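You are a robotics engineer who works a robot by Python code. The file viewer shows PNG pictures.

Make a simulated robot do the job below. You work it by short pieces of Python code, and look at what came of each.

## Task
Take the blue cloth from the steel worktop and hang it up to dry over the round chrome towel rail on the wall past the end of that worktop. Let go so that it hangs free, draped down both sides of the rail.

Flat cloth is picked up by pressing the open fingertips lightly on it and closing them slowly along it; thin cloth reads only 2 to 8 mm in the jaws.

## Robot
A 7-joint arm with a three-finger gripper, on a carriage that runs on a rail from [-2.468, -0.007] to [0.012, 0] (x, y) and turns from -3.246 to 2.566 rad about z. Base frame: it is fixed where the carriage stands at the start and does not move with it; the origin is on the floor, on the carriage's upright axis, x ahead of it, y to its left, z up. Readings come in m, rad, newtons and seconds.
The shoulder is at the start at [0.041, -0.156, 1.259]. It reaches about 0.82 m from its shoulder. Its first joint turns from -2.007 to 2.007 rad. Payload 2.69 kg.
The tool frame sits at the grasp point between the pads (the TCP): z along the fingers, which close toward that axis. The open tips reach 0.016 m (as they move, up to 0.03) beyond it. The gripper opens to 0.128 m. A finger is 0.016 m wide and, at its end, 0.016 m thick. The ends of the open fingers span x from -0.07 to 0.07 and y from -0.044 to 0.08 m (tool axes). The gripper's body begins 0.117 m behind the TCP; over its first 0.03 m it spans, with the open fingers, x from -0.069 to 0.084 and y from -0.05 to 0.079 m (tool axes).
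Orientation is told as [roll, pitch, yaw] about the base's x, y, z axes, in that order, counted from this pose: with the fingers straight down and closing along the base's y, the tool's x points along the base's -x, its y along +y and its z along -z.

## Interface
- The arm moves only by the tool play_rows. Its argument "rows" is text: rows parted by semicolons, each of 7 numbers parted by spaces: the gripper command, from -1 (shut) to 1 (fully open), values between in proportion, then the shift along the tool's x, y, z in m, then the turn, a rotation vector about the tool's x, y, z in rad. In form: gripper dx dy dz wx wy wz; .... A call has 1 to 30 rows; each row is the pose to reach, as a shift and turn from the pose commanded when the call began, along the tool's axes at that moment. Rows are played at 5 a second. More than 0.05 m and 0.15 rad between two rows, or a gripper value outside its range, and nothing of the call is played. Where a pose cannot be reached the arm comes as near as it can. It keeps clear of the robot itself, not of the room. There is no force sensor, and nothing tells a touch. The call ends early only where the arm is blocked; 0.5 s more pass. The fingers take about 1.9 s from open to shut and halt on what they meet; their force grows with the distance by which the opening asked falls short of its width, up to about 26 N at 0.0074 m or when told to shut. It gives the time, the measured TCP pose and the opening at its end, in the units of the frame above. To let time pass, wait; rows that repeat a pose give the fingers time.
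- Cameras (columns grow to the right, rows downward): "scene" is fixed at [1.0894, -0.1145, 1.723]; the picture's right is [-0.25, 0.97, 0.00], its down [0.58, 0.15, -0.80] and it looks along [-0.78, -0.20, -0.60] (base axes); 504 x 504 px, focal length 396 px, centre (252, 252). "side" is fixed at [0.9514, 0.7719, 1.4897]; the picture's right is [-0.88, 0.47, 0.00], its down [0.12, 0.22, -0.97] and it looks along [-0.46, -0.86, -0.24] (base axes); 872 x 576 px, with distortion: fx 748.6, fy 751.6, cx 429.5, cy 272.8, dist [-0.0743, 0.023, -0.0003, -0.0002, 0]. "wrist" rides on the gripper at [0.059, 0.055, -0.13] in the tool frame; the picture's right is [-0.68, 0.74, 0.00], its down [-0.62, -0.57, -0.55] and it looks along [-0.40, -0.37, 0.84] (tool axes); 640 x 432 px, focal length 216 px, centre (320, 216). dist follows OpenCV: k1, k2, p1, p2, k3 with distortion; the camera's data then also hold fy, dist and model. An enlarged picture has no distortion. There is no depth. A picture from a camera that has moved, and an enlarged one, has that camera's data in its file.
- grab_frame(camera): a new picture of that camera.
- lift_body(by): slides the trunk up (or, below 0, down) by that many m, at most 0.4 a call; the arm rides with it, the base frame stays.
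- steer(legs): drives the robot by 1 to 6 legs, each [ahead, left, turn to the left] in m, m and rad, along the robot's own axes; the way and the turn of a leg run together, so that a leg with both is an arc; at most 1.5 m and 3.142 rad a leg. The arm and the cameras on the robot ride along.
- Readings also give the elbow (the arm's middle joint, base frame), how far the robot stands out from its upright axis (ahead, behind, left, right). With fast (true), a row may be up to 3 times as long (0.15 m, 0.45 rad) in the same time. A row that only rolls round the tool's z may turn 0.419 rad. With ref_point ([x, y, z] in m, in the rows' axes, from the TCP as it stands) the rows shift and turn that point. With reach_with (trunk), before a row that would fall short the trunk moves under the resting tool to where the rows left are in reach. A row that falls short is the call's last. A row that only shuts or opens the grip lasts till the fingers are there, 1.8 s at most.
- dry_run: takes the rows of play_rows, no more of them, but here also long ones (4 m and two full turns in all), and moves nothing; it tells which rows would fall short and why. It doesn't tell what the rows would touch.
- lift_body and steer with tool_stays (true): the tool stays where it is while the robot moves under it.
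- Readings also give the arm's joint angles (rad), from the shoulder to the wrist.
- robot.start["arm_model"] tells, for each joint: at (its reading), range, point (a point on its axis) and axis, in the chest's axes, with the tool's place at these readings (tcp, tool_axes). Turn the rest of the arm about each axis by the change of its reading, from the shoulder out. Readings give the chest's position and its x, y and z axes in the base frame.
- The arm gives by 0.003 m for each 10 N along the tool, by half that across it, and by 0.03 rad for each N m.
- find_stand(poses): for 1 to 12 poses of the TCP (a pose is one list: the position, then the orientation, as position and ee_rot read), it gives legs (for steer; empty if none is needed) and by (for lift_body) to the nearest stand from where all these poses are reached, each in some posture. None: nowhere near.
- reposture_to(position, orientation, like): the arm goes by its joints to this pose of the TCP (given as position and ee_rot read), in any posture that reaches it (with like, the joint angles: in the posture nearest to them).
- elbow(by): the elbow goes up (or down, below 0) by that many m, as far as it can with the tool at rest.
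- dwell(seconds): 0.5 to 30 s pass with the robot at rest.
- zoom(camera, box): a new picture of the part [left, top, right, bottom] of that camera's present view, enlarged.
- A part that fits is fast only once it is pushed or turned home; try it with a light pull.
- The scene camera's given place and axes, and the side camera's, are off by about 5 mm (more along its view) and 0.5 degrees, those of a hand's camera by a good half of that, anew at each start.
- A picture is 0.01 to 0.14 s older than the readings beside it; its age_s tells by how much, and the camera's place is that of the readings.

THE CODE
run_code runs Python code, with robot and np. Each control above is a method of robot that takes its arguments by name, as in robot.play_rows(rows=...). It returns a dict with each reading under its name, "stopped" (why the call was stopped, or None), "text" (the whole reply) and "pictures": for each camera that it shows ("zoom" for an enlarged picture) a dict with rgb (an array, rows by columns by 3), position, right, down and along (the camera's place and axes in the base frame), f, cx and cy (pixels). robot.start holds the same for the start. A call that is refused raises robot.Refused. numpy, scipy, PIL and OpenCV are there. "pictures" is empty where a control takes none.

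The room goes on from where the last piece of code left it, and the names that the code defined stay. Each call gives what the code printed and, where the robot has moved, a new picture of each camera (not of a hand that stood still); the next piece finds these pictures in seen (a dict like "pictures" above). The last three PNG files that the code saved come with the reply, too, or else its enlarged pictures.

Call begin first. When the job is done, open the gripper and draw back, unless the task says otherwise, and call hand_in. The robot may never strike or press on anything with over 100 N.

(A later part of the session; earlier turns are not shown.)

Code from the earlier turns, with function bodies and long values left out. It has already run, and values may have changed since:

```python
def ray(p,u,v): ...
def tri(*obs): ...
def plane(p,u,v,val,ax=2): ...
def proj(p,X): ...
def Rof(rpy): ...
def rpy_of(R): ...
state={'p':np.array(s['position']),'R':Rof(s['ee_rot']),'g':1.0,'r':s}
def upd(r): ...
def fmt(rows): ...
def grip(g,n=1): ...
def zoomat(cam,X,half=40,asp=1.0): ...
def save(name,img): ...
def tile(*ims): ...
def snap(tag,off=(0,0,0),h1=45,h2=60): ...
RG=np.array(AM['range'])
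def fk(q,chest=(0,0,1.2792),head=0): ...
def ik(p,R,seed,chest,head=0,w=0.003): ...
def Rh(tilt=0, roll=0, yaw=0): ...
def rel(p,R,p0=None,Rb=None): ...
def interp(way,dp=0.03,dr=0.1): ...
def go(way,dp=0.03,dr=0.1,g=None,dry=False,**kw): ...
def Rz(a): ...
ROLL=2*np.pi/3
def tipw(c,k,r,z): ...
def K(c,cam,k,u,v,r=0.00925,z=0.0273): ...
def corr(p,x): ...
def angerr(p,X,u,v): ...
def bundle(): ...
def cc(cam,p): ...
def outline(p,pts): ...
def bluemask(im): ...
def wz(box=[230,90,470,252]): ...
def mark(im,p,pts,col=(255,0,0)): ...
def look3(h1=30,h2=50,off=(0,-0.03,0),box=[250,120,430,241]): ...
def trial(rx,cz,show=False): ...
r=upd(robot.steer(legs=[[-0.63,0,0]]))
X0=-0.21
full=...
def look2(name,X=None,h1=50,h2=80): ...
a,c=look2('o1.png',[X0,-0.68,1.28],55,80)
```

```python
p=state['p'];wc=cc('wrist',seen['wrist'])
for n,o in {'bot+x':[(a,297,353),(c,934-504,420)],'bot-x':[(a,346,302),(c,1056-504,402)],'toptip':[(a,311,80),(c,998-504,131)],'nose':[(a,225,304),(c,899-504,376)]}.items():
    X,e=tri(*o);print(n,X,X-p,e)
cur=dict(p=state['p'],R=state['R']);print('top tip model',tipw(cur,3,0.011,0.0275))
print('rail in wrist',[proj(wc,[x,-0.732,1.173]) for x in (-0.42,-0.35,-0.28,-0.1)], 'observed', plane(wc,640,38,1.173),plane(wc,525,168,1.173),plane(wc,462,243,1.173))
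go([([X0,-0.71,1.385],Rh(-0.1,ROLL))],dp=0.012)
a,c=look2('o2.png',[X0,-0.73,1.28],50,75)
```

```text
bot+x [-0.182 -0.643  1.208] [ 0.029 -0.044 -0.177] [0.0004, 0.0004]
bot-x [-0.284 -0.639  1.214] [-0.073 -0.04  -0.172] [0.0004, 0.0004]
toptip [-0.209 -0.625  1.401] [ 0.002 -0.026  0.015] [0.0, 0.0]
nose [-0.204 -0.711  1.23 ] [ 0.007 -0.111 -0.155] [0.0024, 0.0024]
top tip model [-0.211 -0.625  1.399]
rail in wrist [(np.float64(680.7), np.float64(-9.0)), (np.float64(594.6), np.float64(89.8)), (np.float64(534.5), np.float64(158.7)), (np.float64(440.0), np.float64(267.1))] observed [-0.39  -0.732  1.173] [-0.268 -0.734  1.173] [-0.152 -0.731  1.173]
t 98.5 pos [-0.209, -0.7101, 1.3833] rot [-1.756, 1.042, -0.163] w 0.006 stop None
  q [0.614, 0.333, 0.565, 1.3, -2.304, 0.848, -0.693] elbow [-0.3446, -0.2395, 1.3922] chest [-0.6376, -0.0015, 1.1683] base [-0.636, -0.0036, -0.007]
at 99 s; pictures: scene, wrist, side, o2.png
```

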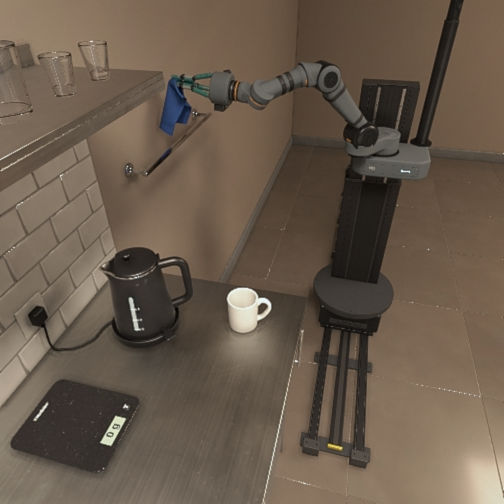

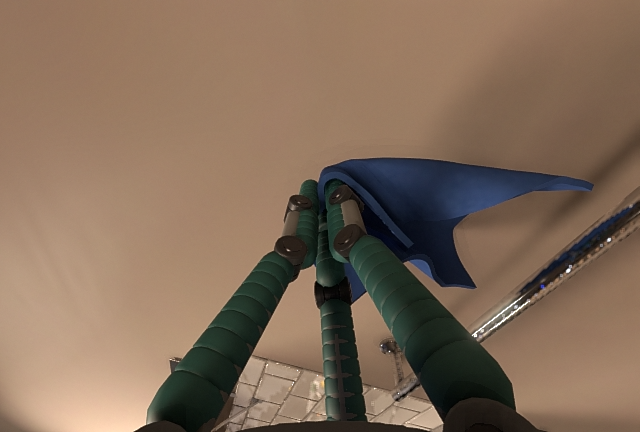

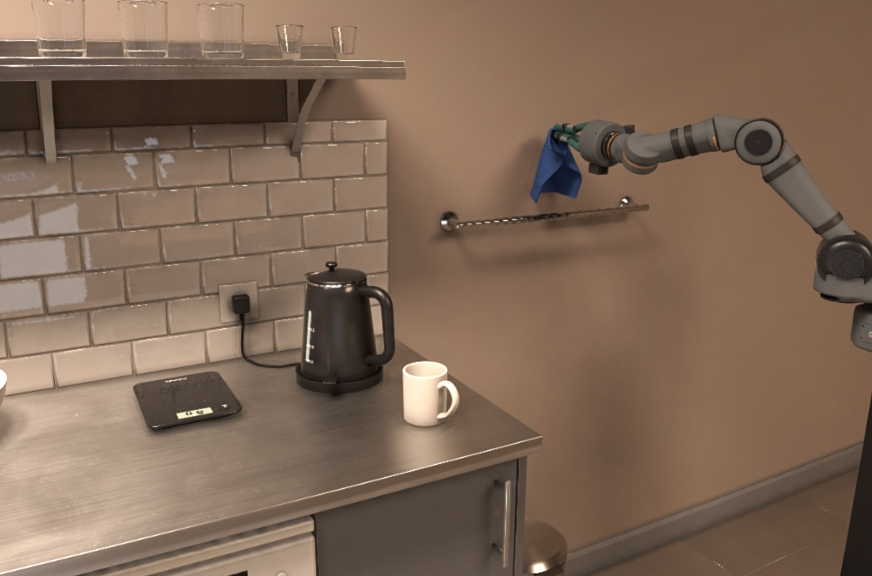

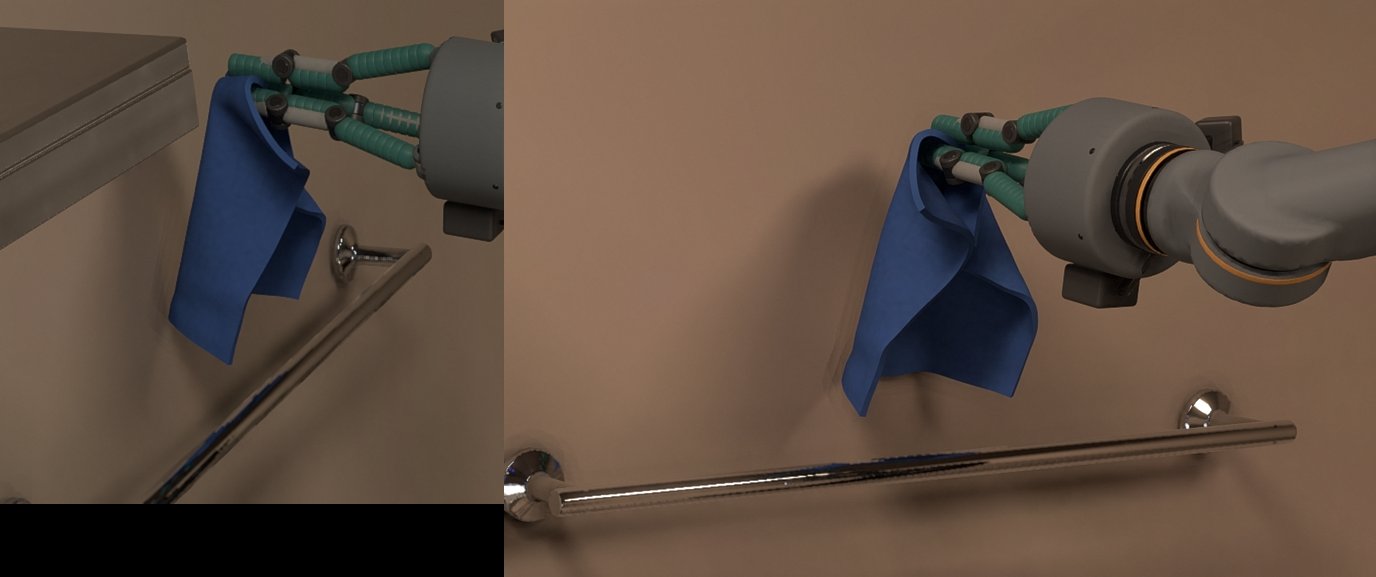

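```python
for n,o in {'bot+x':[(a,230,364),(c,863-504,415)],'bot-x':[(a,298,298),(c,1012-504,396)],'nose':[(a,169,319),(c,843-504,385)]}.items():
    X,e=tri(*o);print(n,X,X-state['p'],e)
go([([X0,-0.75,1.385],Rh(-0.1,ROLL))],dp=0.008)
a,c=look2('o3.png',[X0,-0.73,1.28],50,75)
```

```text
bot+x [-0.161 -0.742  1.21 ] [ 0.048 -0.032 -0.174] [0.0001, 0.0001]
bot-x [-0.285 -0.742  1.215] [-0.076 -0.031 -0.169] [0.0007, 0.0007]
nose [-0.189 -0.8    1.224] [ 0.02 -0.09 -0.16] [0.0037, 0.0037]
t 103.8 pos [-0.2087, -0.7494, 1.3862] rot [-1.774, 1.037, -0.178] w 0.006 stop None
  q [0.689, 0.286, 0.689, 1.07, -2.197, 0.77, -0.791] elbow [-0.3403, -0.2747, 1.3674] chest [-0.6377, -0.0016, 1.1683] base [-0.636, -0.0036, -0.007]
at 104 s; pictures: scene, wrist, side, o3.png
```

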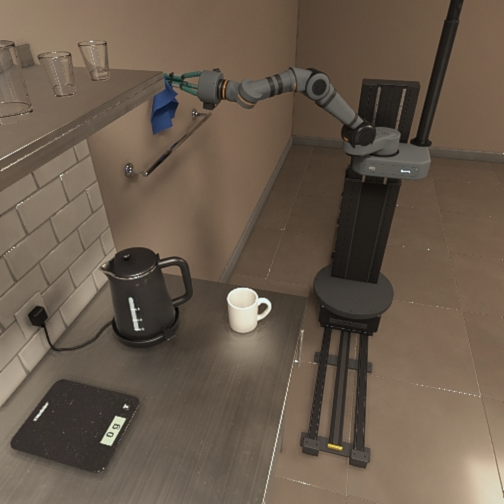

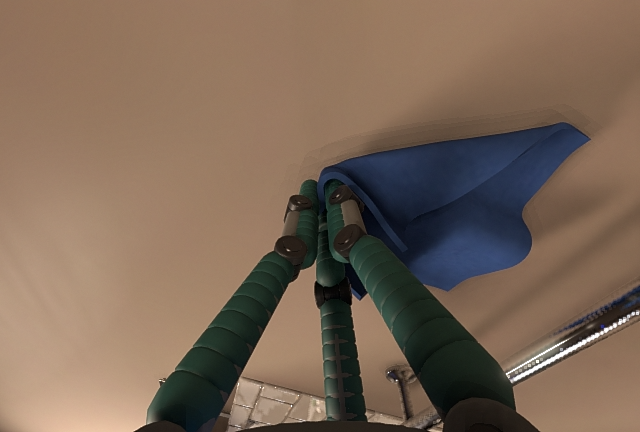

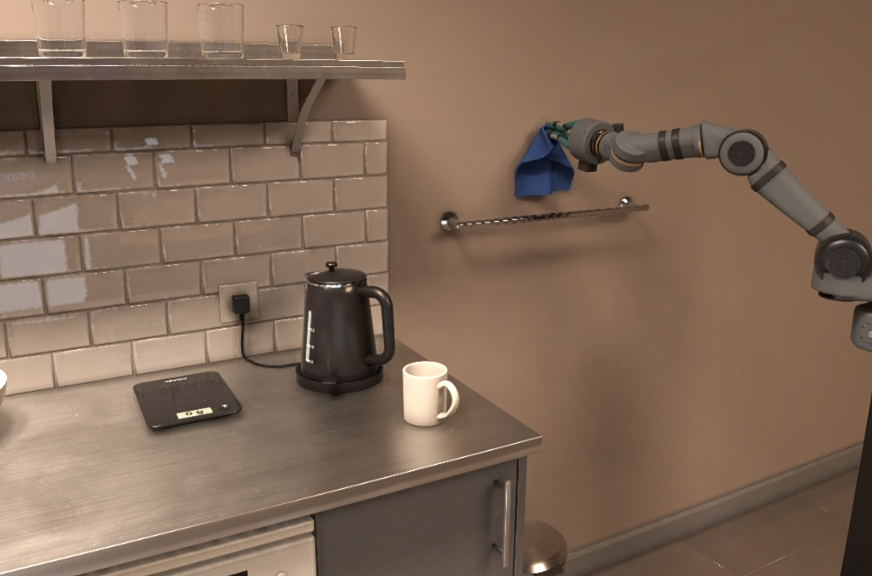

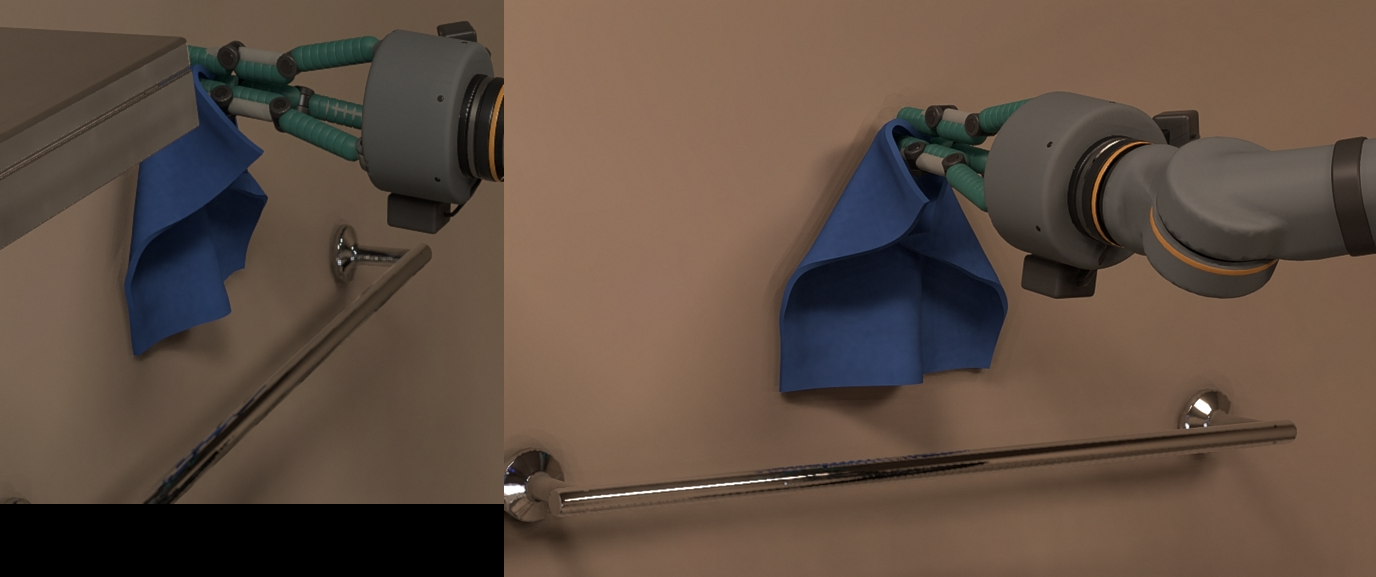

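```python
go([([X0,-0.747,1.30],Rh(-0.1,ROLL))],dp=0.008)
a,c=look2('o4.png',[X0,-0.73,1.22],45,65)
```

```text
t 107.3 pos [-0.2103, -0.748, 1.2997] rot [-1.775, 1.038, -0.179] w 0.006 stop None
  q [0.642, 0.349, 0.763, 1.307, -2.555, 0.958, -0.447] elbow [-0.3304, -0.283, 1.3527] chest [-0.6376, -0.0017, 1.1683] base [-0.636, -0.0036, -0.007]
at 107 s; pictures: scene, wrist, side, o4.png
```

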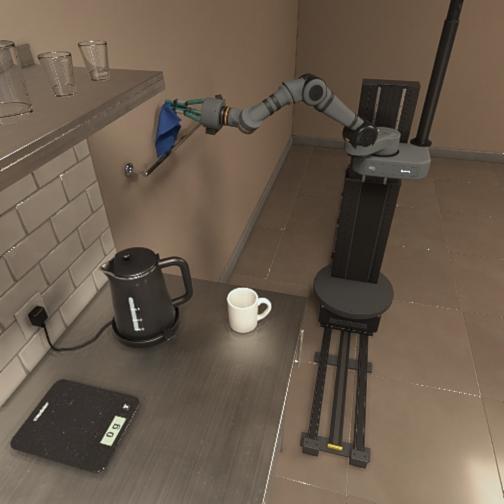

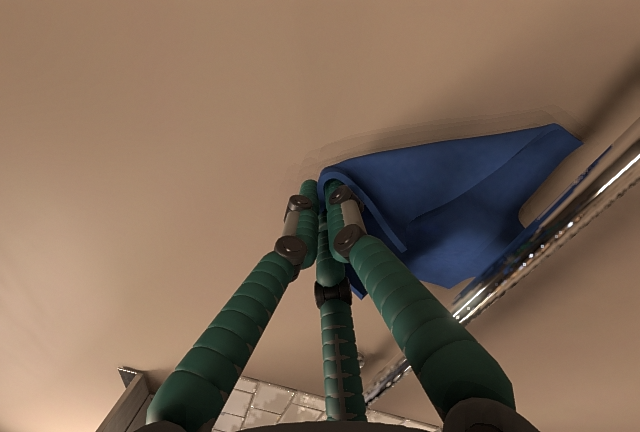

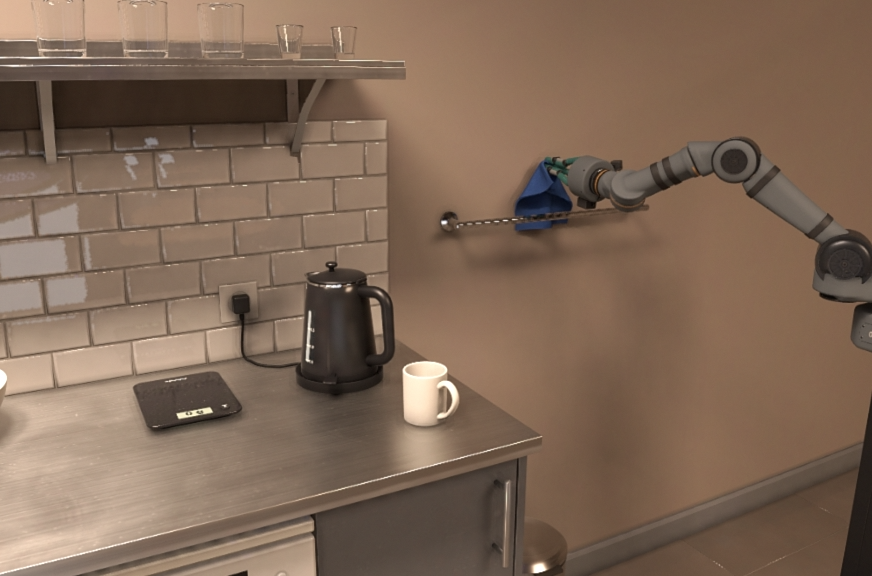

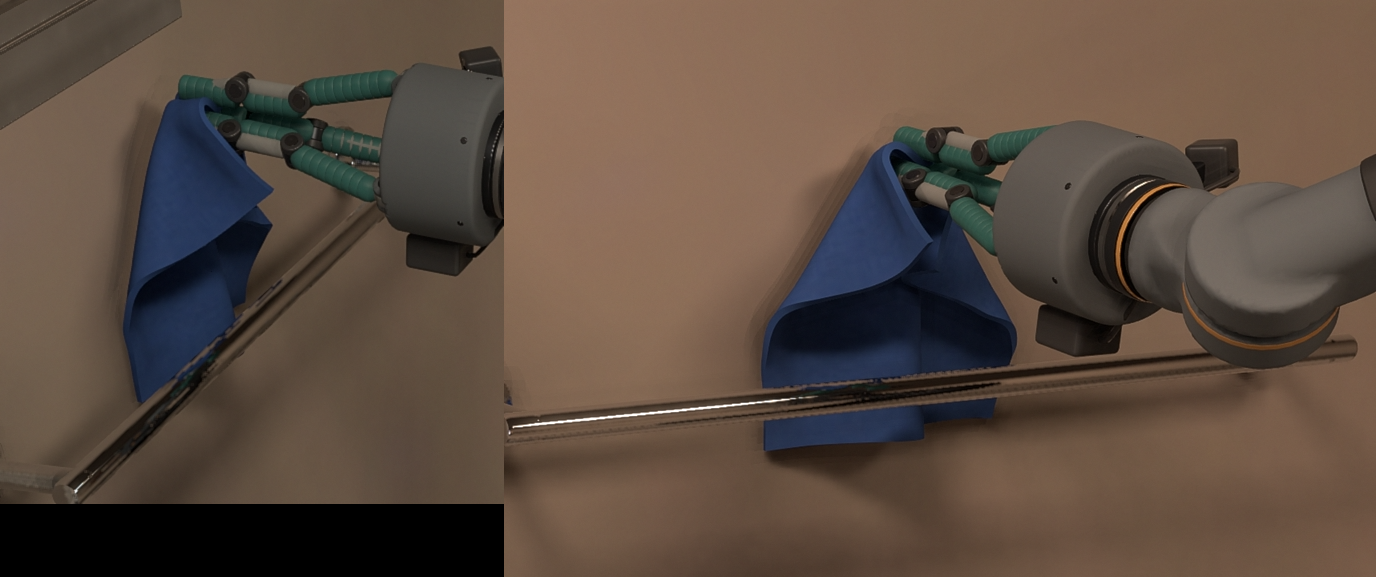

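```python
for n,o in {'top+x':[(a,273,190),(c,931-504,243)]}.items():
    X,e=tri(*o);print(n,X,X-state['p'],e)
go([([X0,-0.735,1.30],Rh(-0.05,ROLL))],dp=0.005,dr=0.02)
upd(robot.lift_body(by=-0.055))
a,c=look2('o5.png',[X0,-0.73,1.19],40,60)
```

```text
top+x [-0.185 -0.707  1.262] [ 0.025  0.041 -0.038] [0.0007, 0.0007]
t 108.4 pos [-0.2098, -0.7352, 1.3018] rot [-1.662, 1.047, -0.074] w 0.006 stop None
  q [0.627, 0.354, 0.696, 1.36, -2.471, 0.899, -0.485] elbow [-0.3347, -0.2727, 1.3664] chest [-0.6377, -0.0015, 1.1683] base [-0.636, -0.0036, -0.007]
t 109.7 pos [-0.2111, -0.7353, 1.2462] rot [-1.664, 1.045, -0.076] w 0.006 stop None
  q [0.625, 0.36, 0.696, 1.358, -2.47, 0.897, -0.487] elbow [-0.3334, -0.2714, 1.3084] chest [-0.6388, -0.0016, 1.1135] base [-0.636, -0.0036, -0.007]
at 110 s; pictures: scene, wrist, side, o5.png
```

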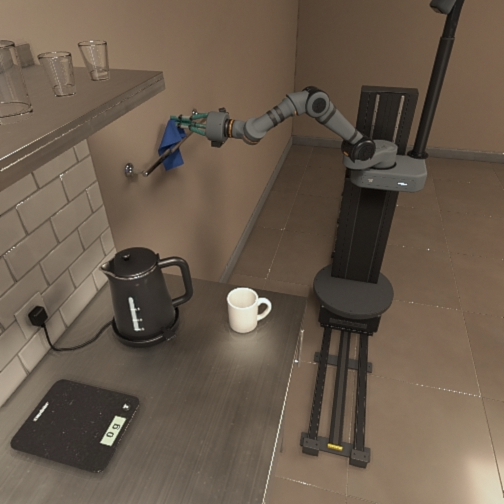

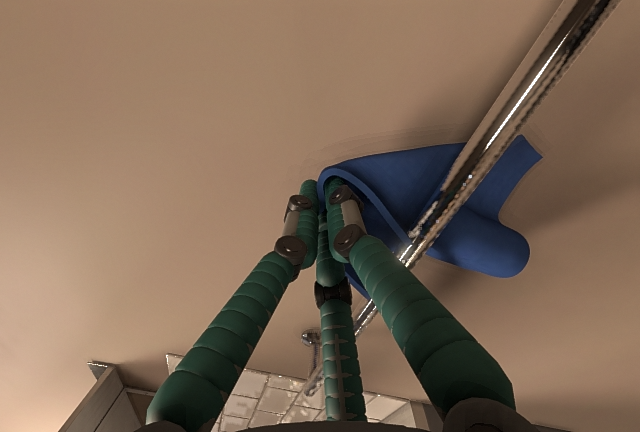

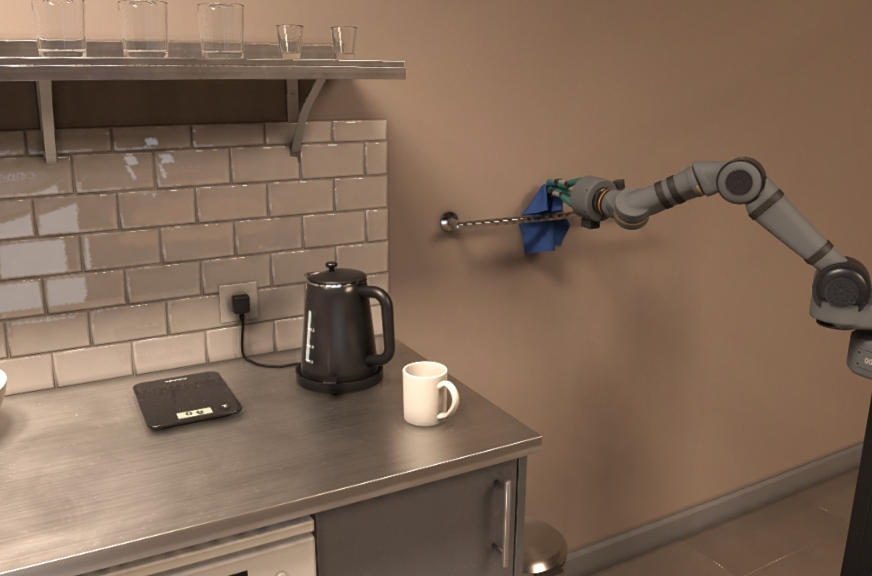

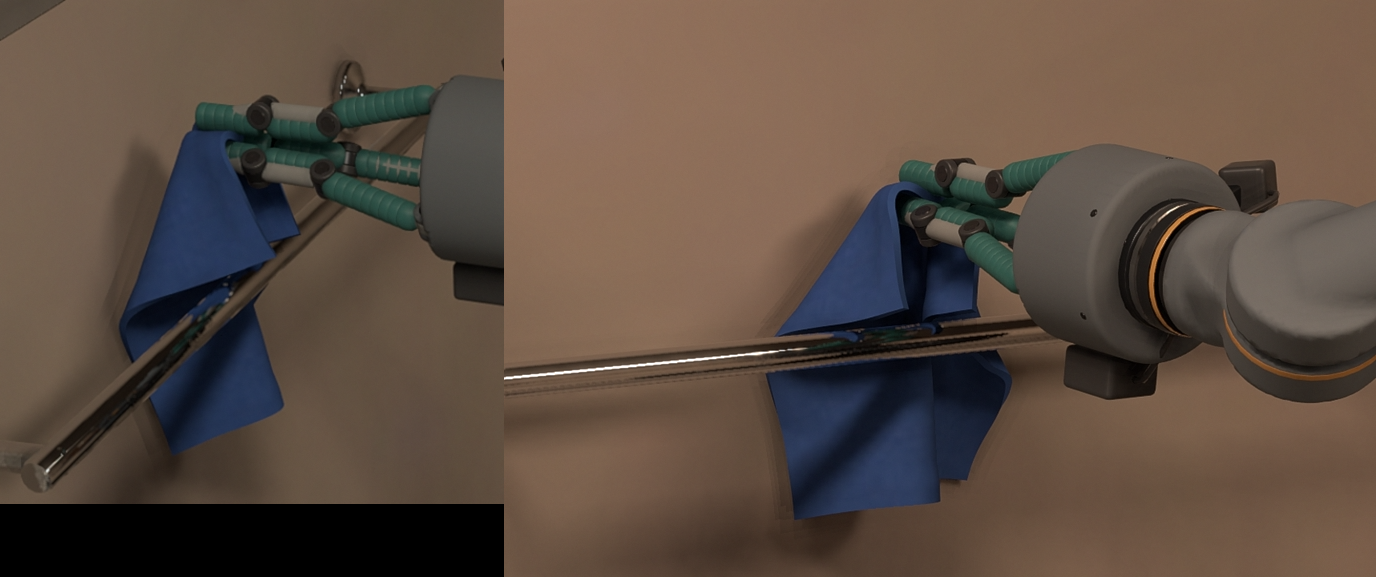

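```python
for n,o in {'top+x':[(a,276,256),(c,908-504,312)],'top-x':[(a,299,235),(c,977-504,312)],'bot+x':[(a,174,454),(c,795-504,518)],'botmid':[(a,283,407),(c,940-504,501)]}.items():
    X,e=tri(*o);print(n,X,X-state['p'],e)
go([([X0,-0.71,1.246],Rh(-0.05,ROLL))],dp=0.005,dr=0.02)
a,c=look2('o6.png',[X0,-0.73,1.18],40,55)
```

```text
top+x [-0.173 -0.707  1.195] [ 0.038  0.029 -0.051] [0.0009, 0.0009]
top-x [-0.223 -0.714  1.189] [-0.012  0.022 -0.057] [0.0, 0.0]
bot+x [-0.16  -0.782  1.071] [ 0.051 -0.047 -0.175] [0.0004, 0.0004]
botmid [-0.22  -0.735  1.082] [-0.009  0.    -0.164] [0.0015, 0.0015]
t 111.8 pos [-0.2088, -0.709, 1.2462] rot [-1.663, 1.045, -0.076] w 0.006 stop None
  q [0.579, 0.384, 0.632, 1.484, -2.517, 0.958, -0.452] elbow [-0.334, -0.2459, 1.3259] chest [-0.6386, -0.0015, 1.1135] base [-0.636, -0.0036, -0.007]
at 112 s; pictures: scene, wrist, side, o6.png
```

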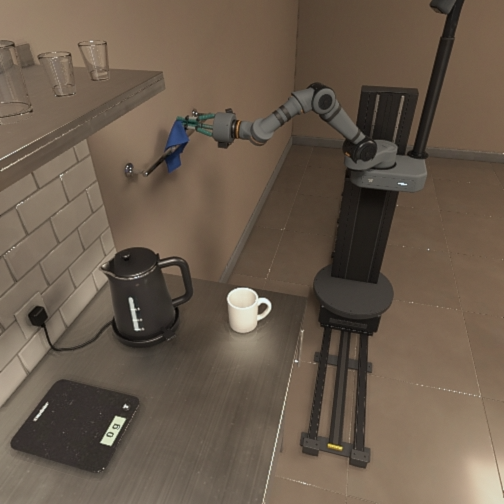

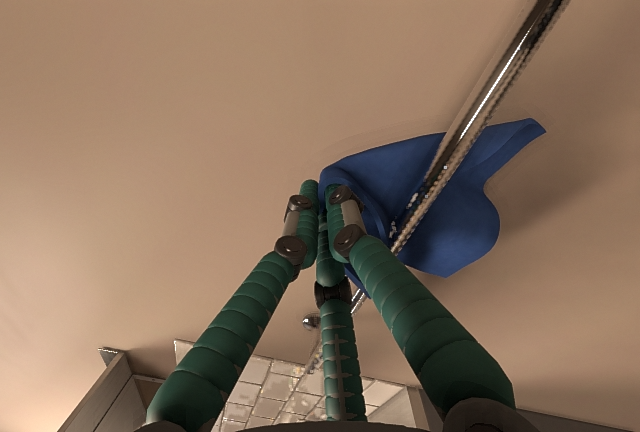

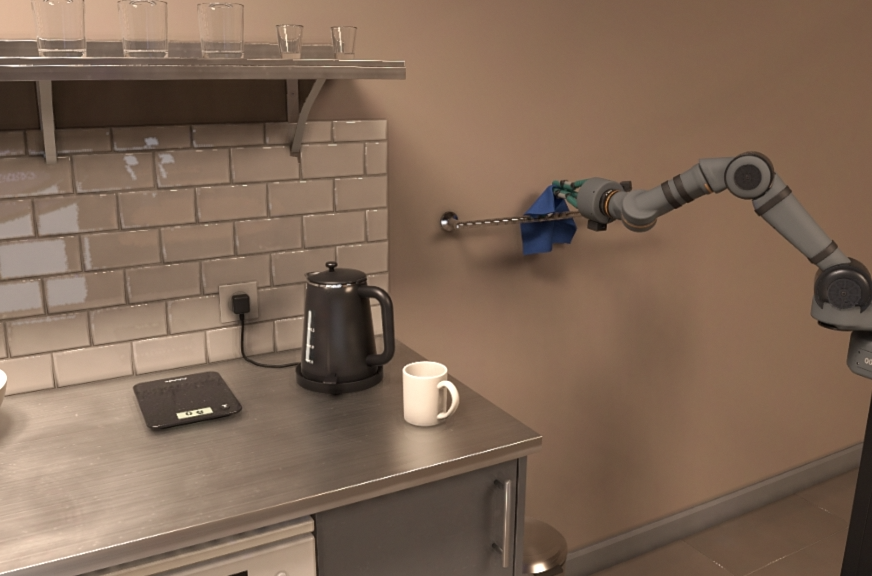

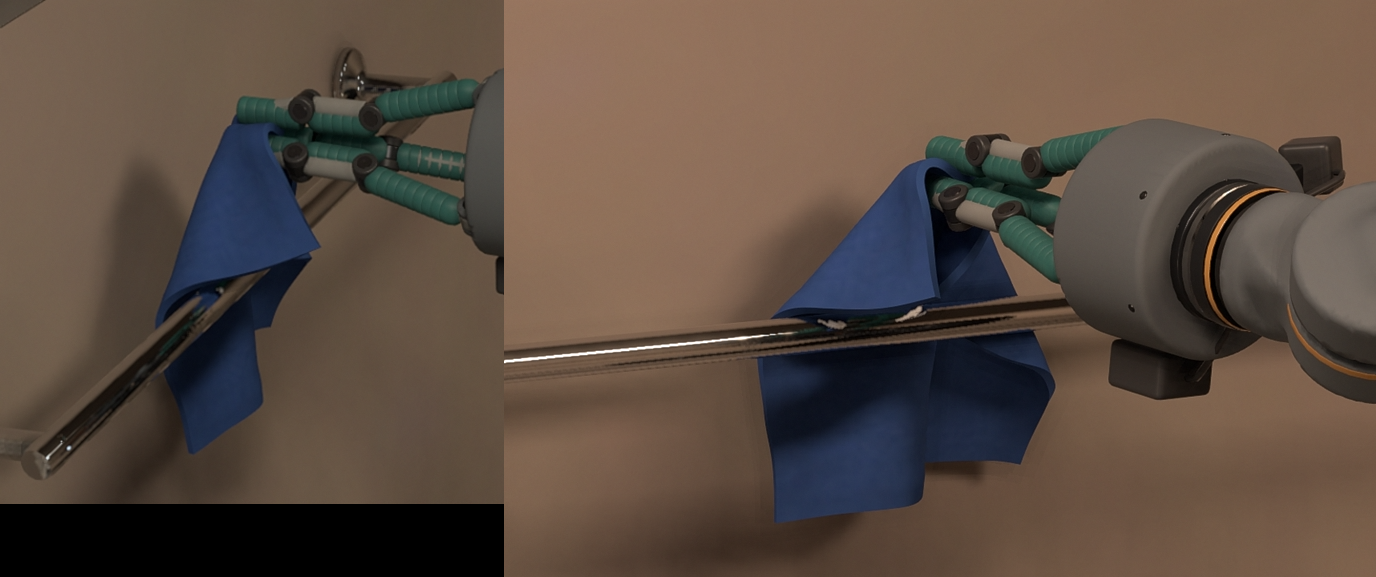

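```python
b=robot.zoom(camera='wrist',box=[300,110,566,290])['pictures']['zoom']
a,c=look2('o7.png',[X0,-0.73,1.19],26,36)
save('o7w.png',np.clip(b['rgb'].astype(float)*1.8,0,255).astype(np.uint8))
```

```text
at 113 s; pictures: o7.png, o7w.png
```

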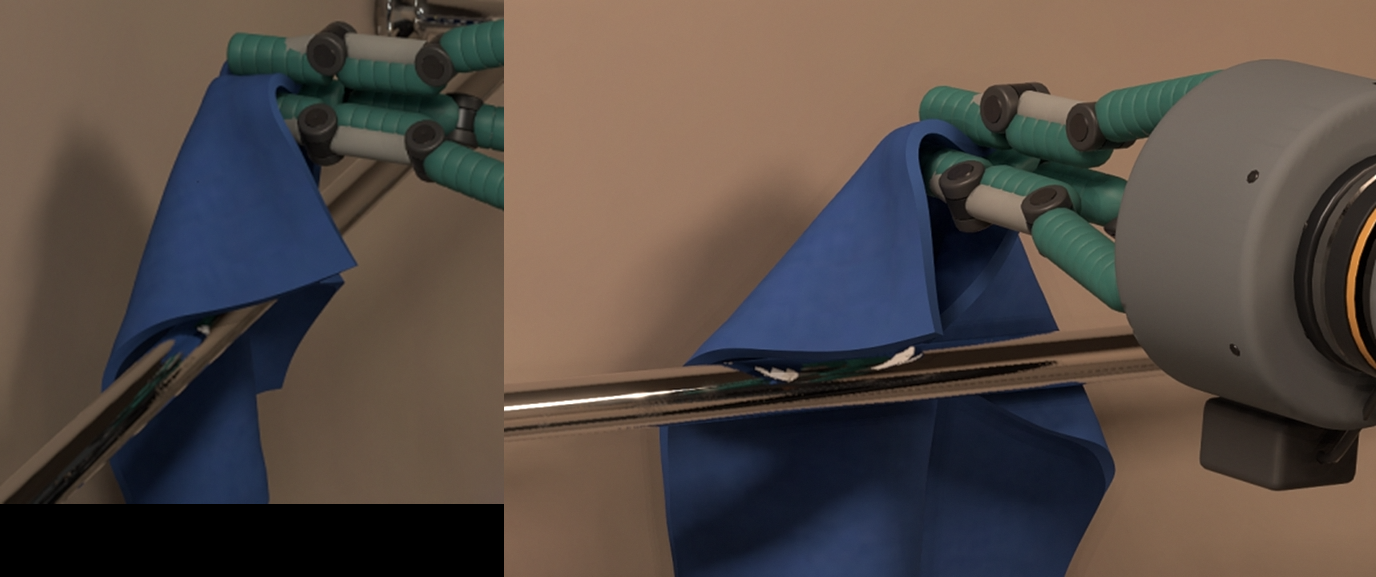

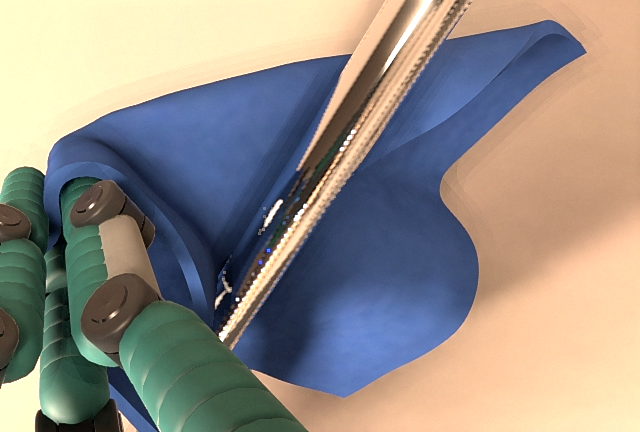

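```python
go([([X0,-0.705,1.29],Rh(0.0,ROLL))],dp=0.006,dr=0.02)
b=robot.zoom(camera='wrist',box=[300,110,610,320])['pictures']['zoom']
a,c=look2('o8.png',[X0,-0.72,1.21],36,50)
save('o8w.png',np.clip(b['rgb'].astype(float)*1.6,0,255).astype(np.uint8))
```

```text
t 115.2 pos [-0.2103, -0.7058, 1.2879] rot [-1.574, 1.05, -0.006] w 0.006 stop None
  q [0.586, 0.365, 0.56, 1.37, -2.246, 0.82, -0.684] elbow [-0.3399, -0.2364, 1.3369] chest [-0.6386, -0.0016, 1.1135] base [-0.636, -0.0036, -0.007]
at 116 s; pictures: scene, wrist, side, o8.png, o8w.png
```

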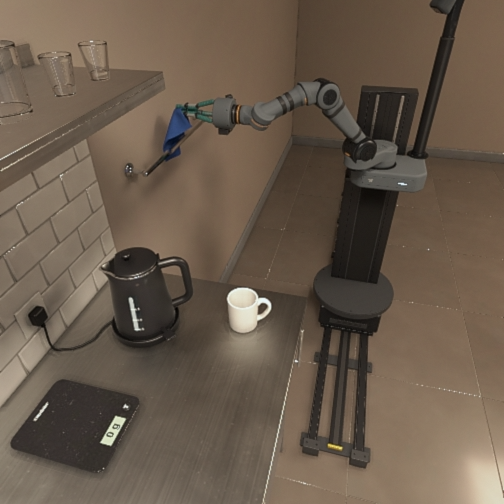

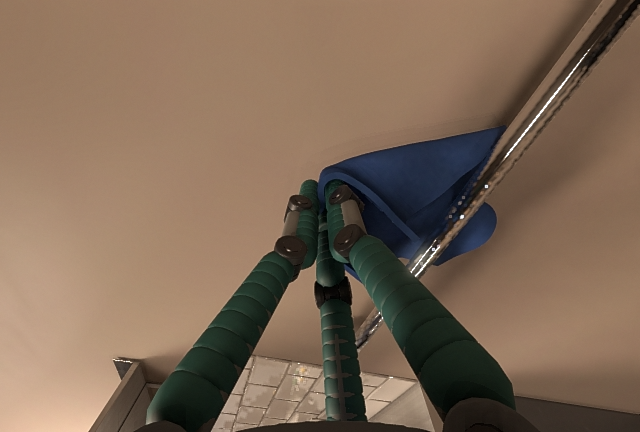

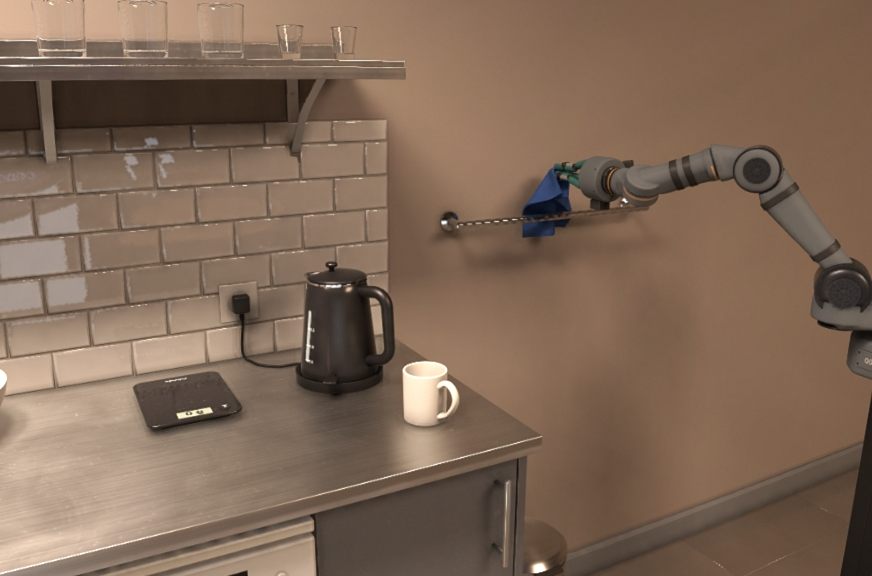

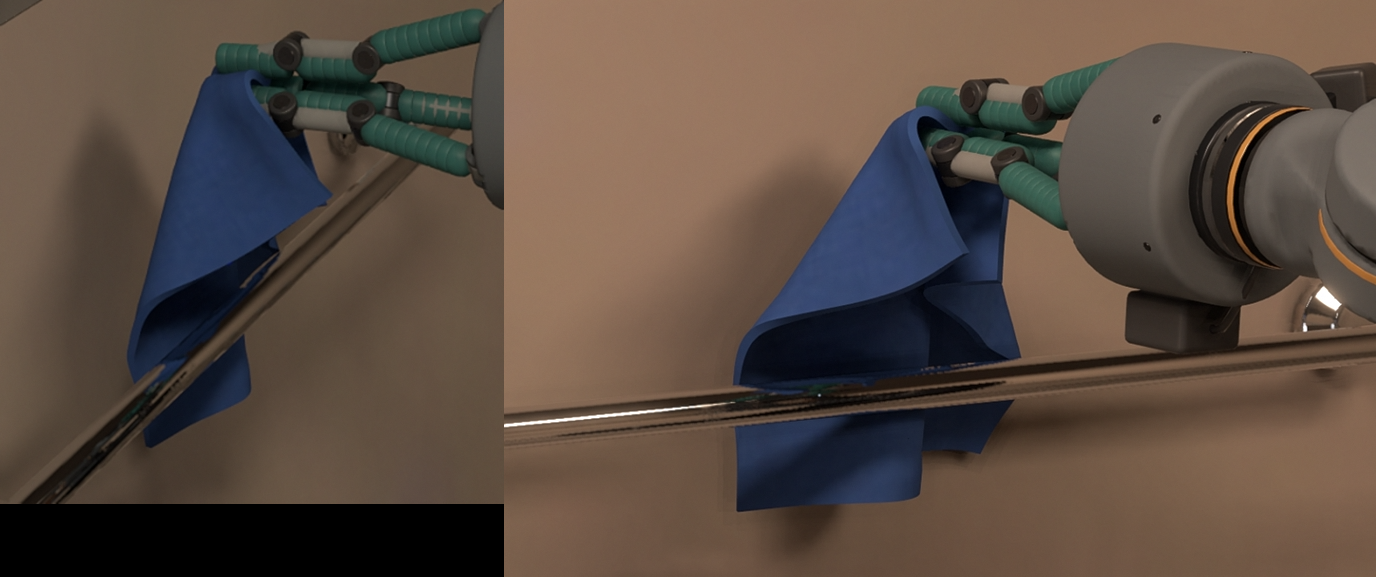

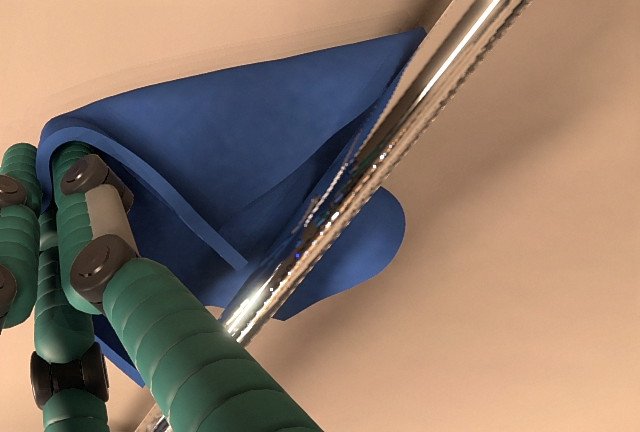

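```python
go([([X0,-0.685,1.272],Rh(0.0,ROLL)),([X0,-0.67,1.235],Rh(0.0,ROLL))],dp=0.006,dr=0.02)
b=robot.zoom(camera='wrist',box=[280,90,590,300])['pictures']['zoom']
a,c=look2('o9.png',[X0,-0.72,1.18],36,50)
save('o9w.png',np.clip(b['rgb'].astype(float)*1.6,0,255).astype(np.uint8))
```

```text
t 119.4 pos [-0.21, -0.67, 1.2362] rot [-1.577, 1.049, -0.008] w 0.006 stop None
  q [0.515, 0.41, 0.538, 1.648, -2.496, 1.007, -0.452] elbow [-0.3354, -0.2214, 1.3389] chest [-0.6386, -0.0016, 1.1135] base [-0.636, -0.0036, -0.007]
at 120 s; pictures: scene, wrist, side, o9.png, o9w.png
```

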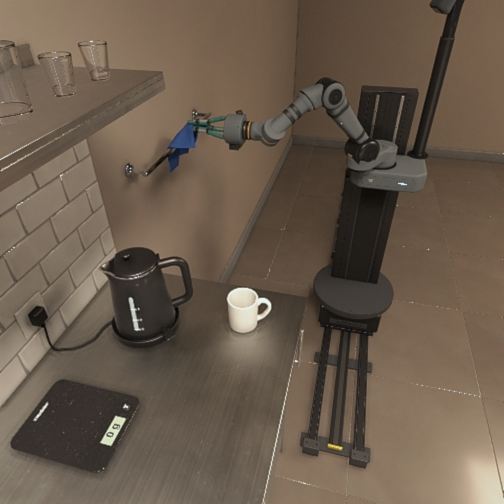

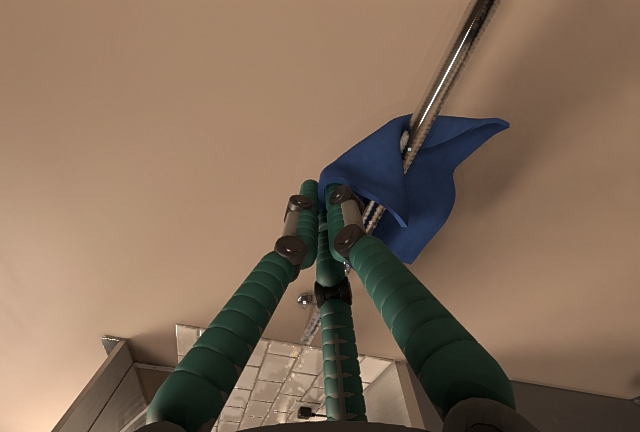

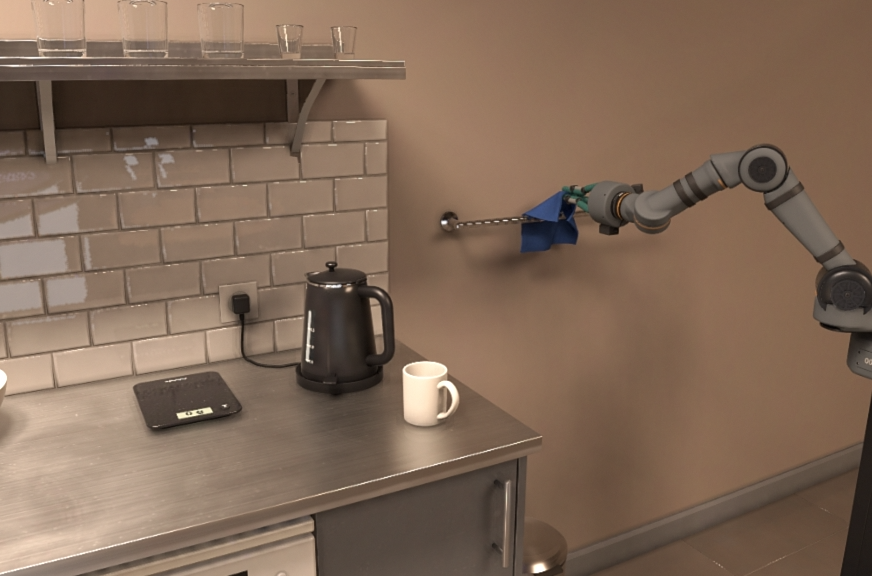

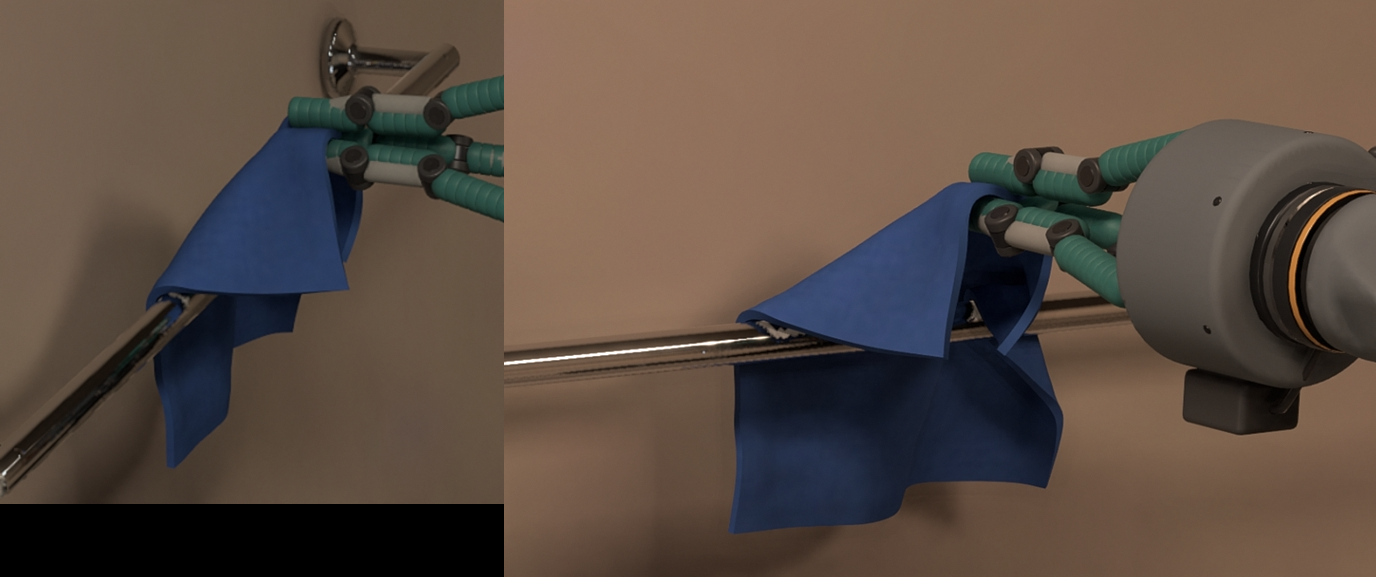

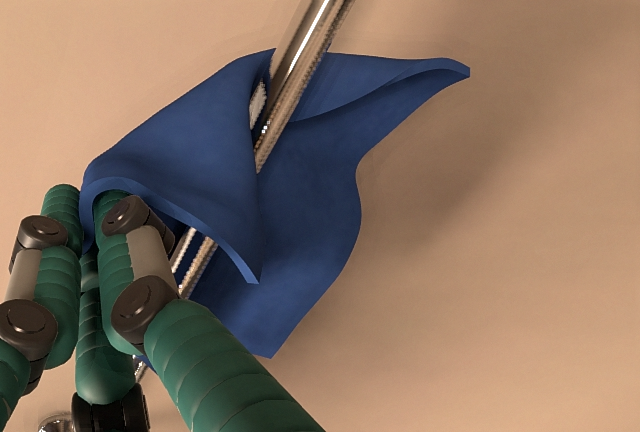

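```python
for n,o in {'bot+x':[(a,171,466),(c,732-504,532)],'bot-x':[(a,293,331),(c,1047-504,487)],'top+x':[(a,348,289),(c,947-504,357)]}.items():
    X,e=tri(*o);print(n,X,X-state['p'],e)
go([([X0,-0.655,1.21],Rh(0.0,ROLL)),([X0,-0.645,1.185],Rh(0.0,ROLL))],dp=0.005,dr=0.02)
b=robot.zoom(camera='wrist',box=[260,60,570,270])['pictures']['zoom']
a,c=look2('p1.png',[X0,-0.71,1.15],36,50)
save('p1w.png',np.clip(b['rgb'].astype(float)*1.6,0,255).astype(np.uint8))
```

```text
bot+x [-0.122 -0.747  1.086] [ 0.088 -0.077 -0.15 ] [0.0006, 0.0006]
bot-x [-0.301 -0.751  1.088] [-0.091 -0.081 -0.149] [0.0001, 0.0001]
top+x [-0.165 -0.656  1.175] [ 0.045  0.014 -0.061] [0.0002, 0.0002]
t 123.0 pos [-0.2097, -0.6452, 1.1841] rot [-1.575, 1.04, -0.006] w 0.006 stop None
  q [0.473, 0.429, 0.585, 1.817, -2.653, 1.19, -0.309] elbow [-0.3223, -0.2214, 1.333] chest [-0.6386, -0.0018, 1.1135] base [-0.636, -0.0036, -0.007]
at 123 s; pictures: scene, wrist, side, p1.png, p1w.png
```

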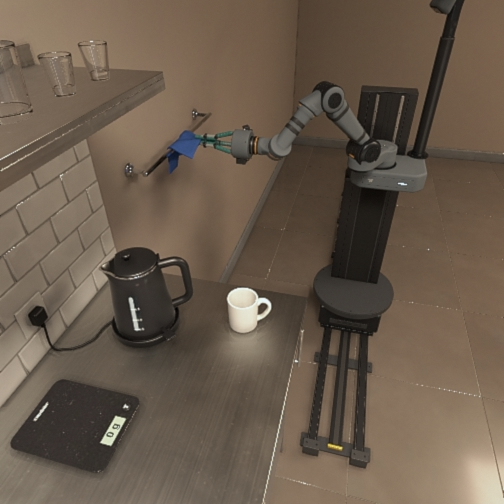

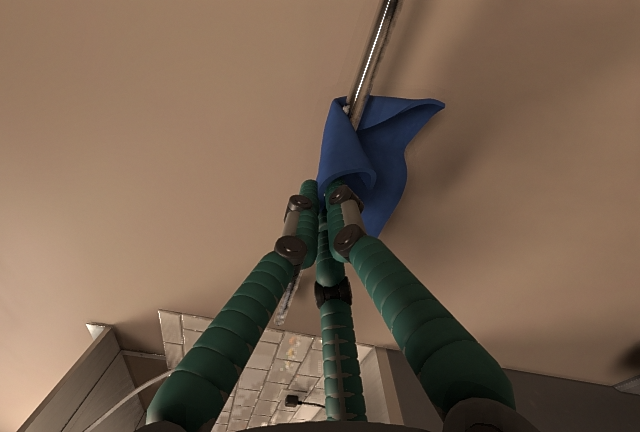

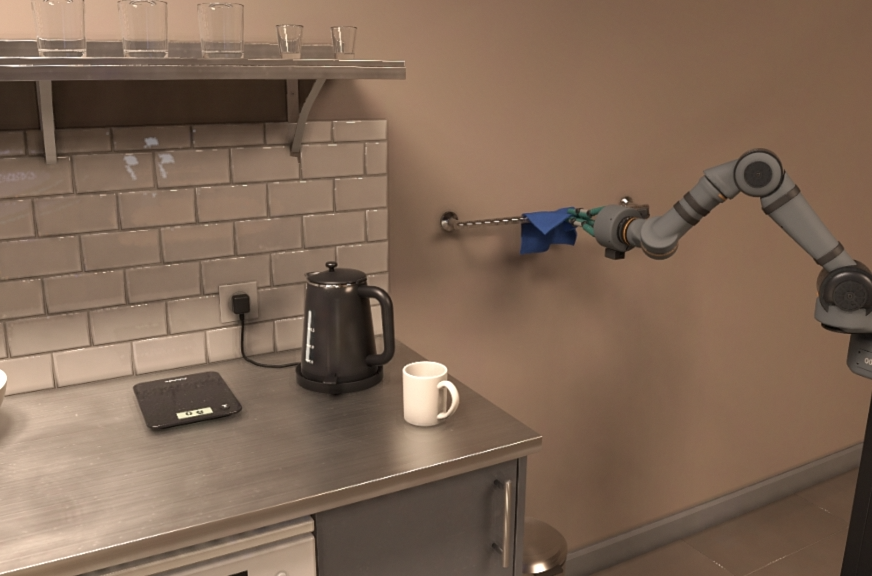

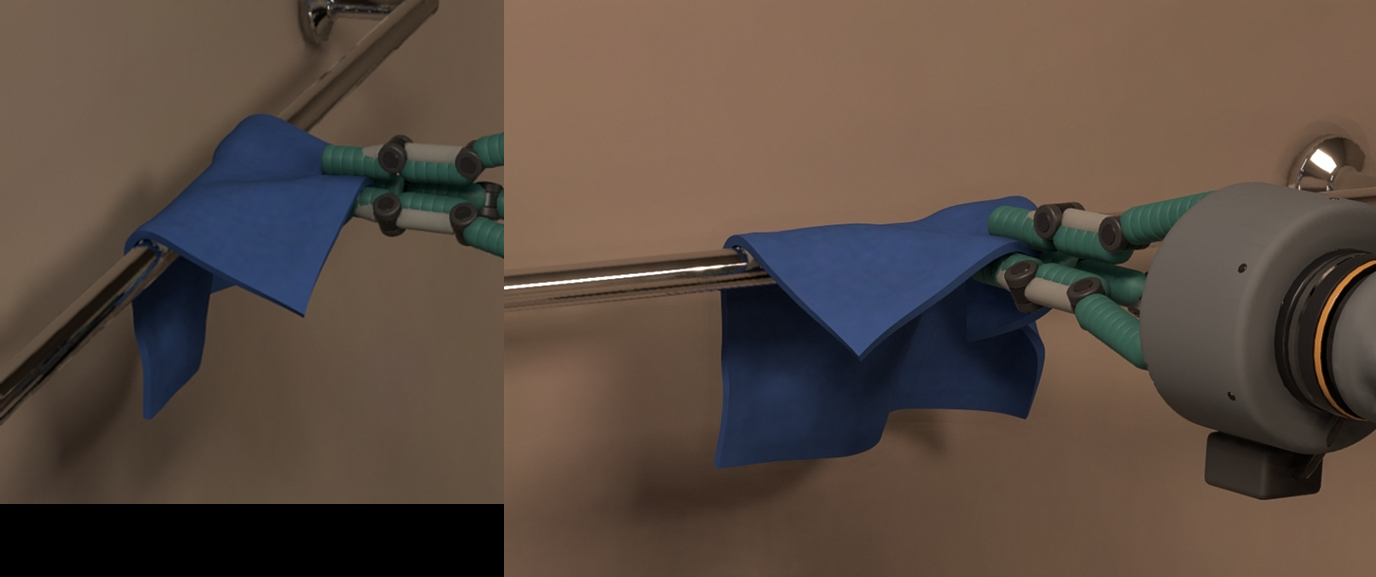

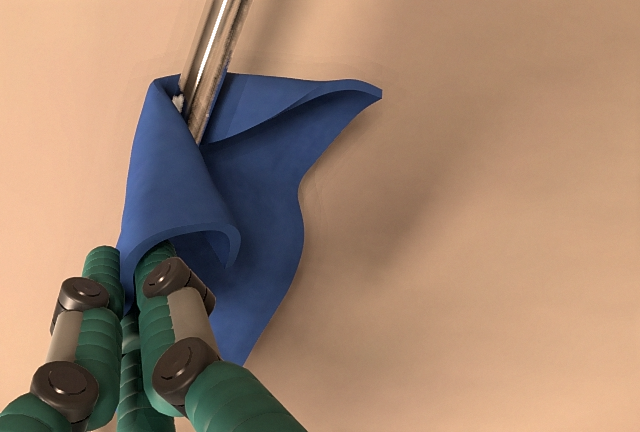

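```python
go([([X0+0.015,-0.652,1.187],Rh(0.0,ROLL)),([X0+0.05,-0.655,1.187],Rh(0.0,ROLL))],dp=0.004,dr=0.02)
b=robot.zoom(camera='wrist',box=[260,50,570,260])['pictures']['zoom']
a,c=look2('p2.png',[X0+0.03,-0.71,1.15],36,50)
save('p2w.png',np.clip(b['rgb'].astype(float)*1.6,0,255).astype(np.uint8))
```

```text
t 126.2 pos [-0.1607, -0.655, 1.1866] rot [-1.568, 1.047, 0.005] w 0.006 stop None
  q [0.461, 0.367, 0.689, 1.585, -2.498, 1.138, -0.457] elbow [-0.2953, -0.2281, 1.3113] chest [-0.6386, -0.0017, 1.1135] base [-0.636, -0.0036, -0.007]
at 127 s; pictures: scene, wrist, side, p2.png, p2w.png
```

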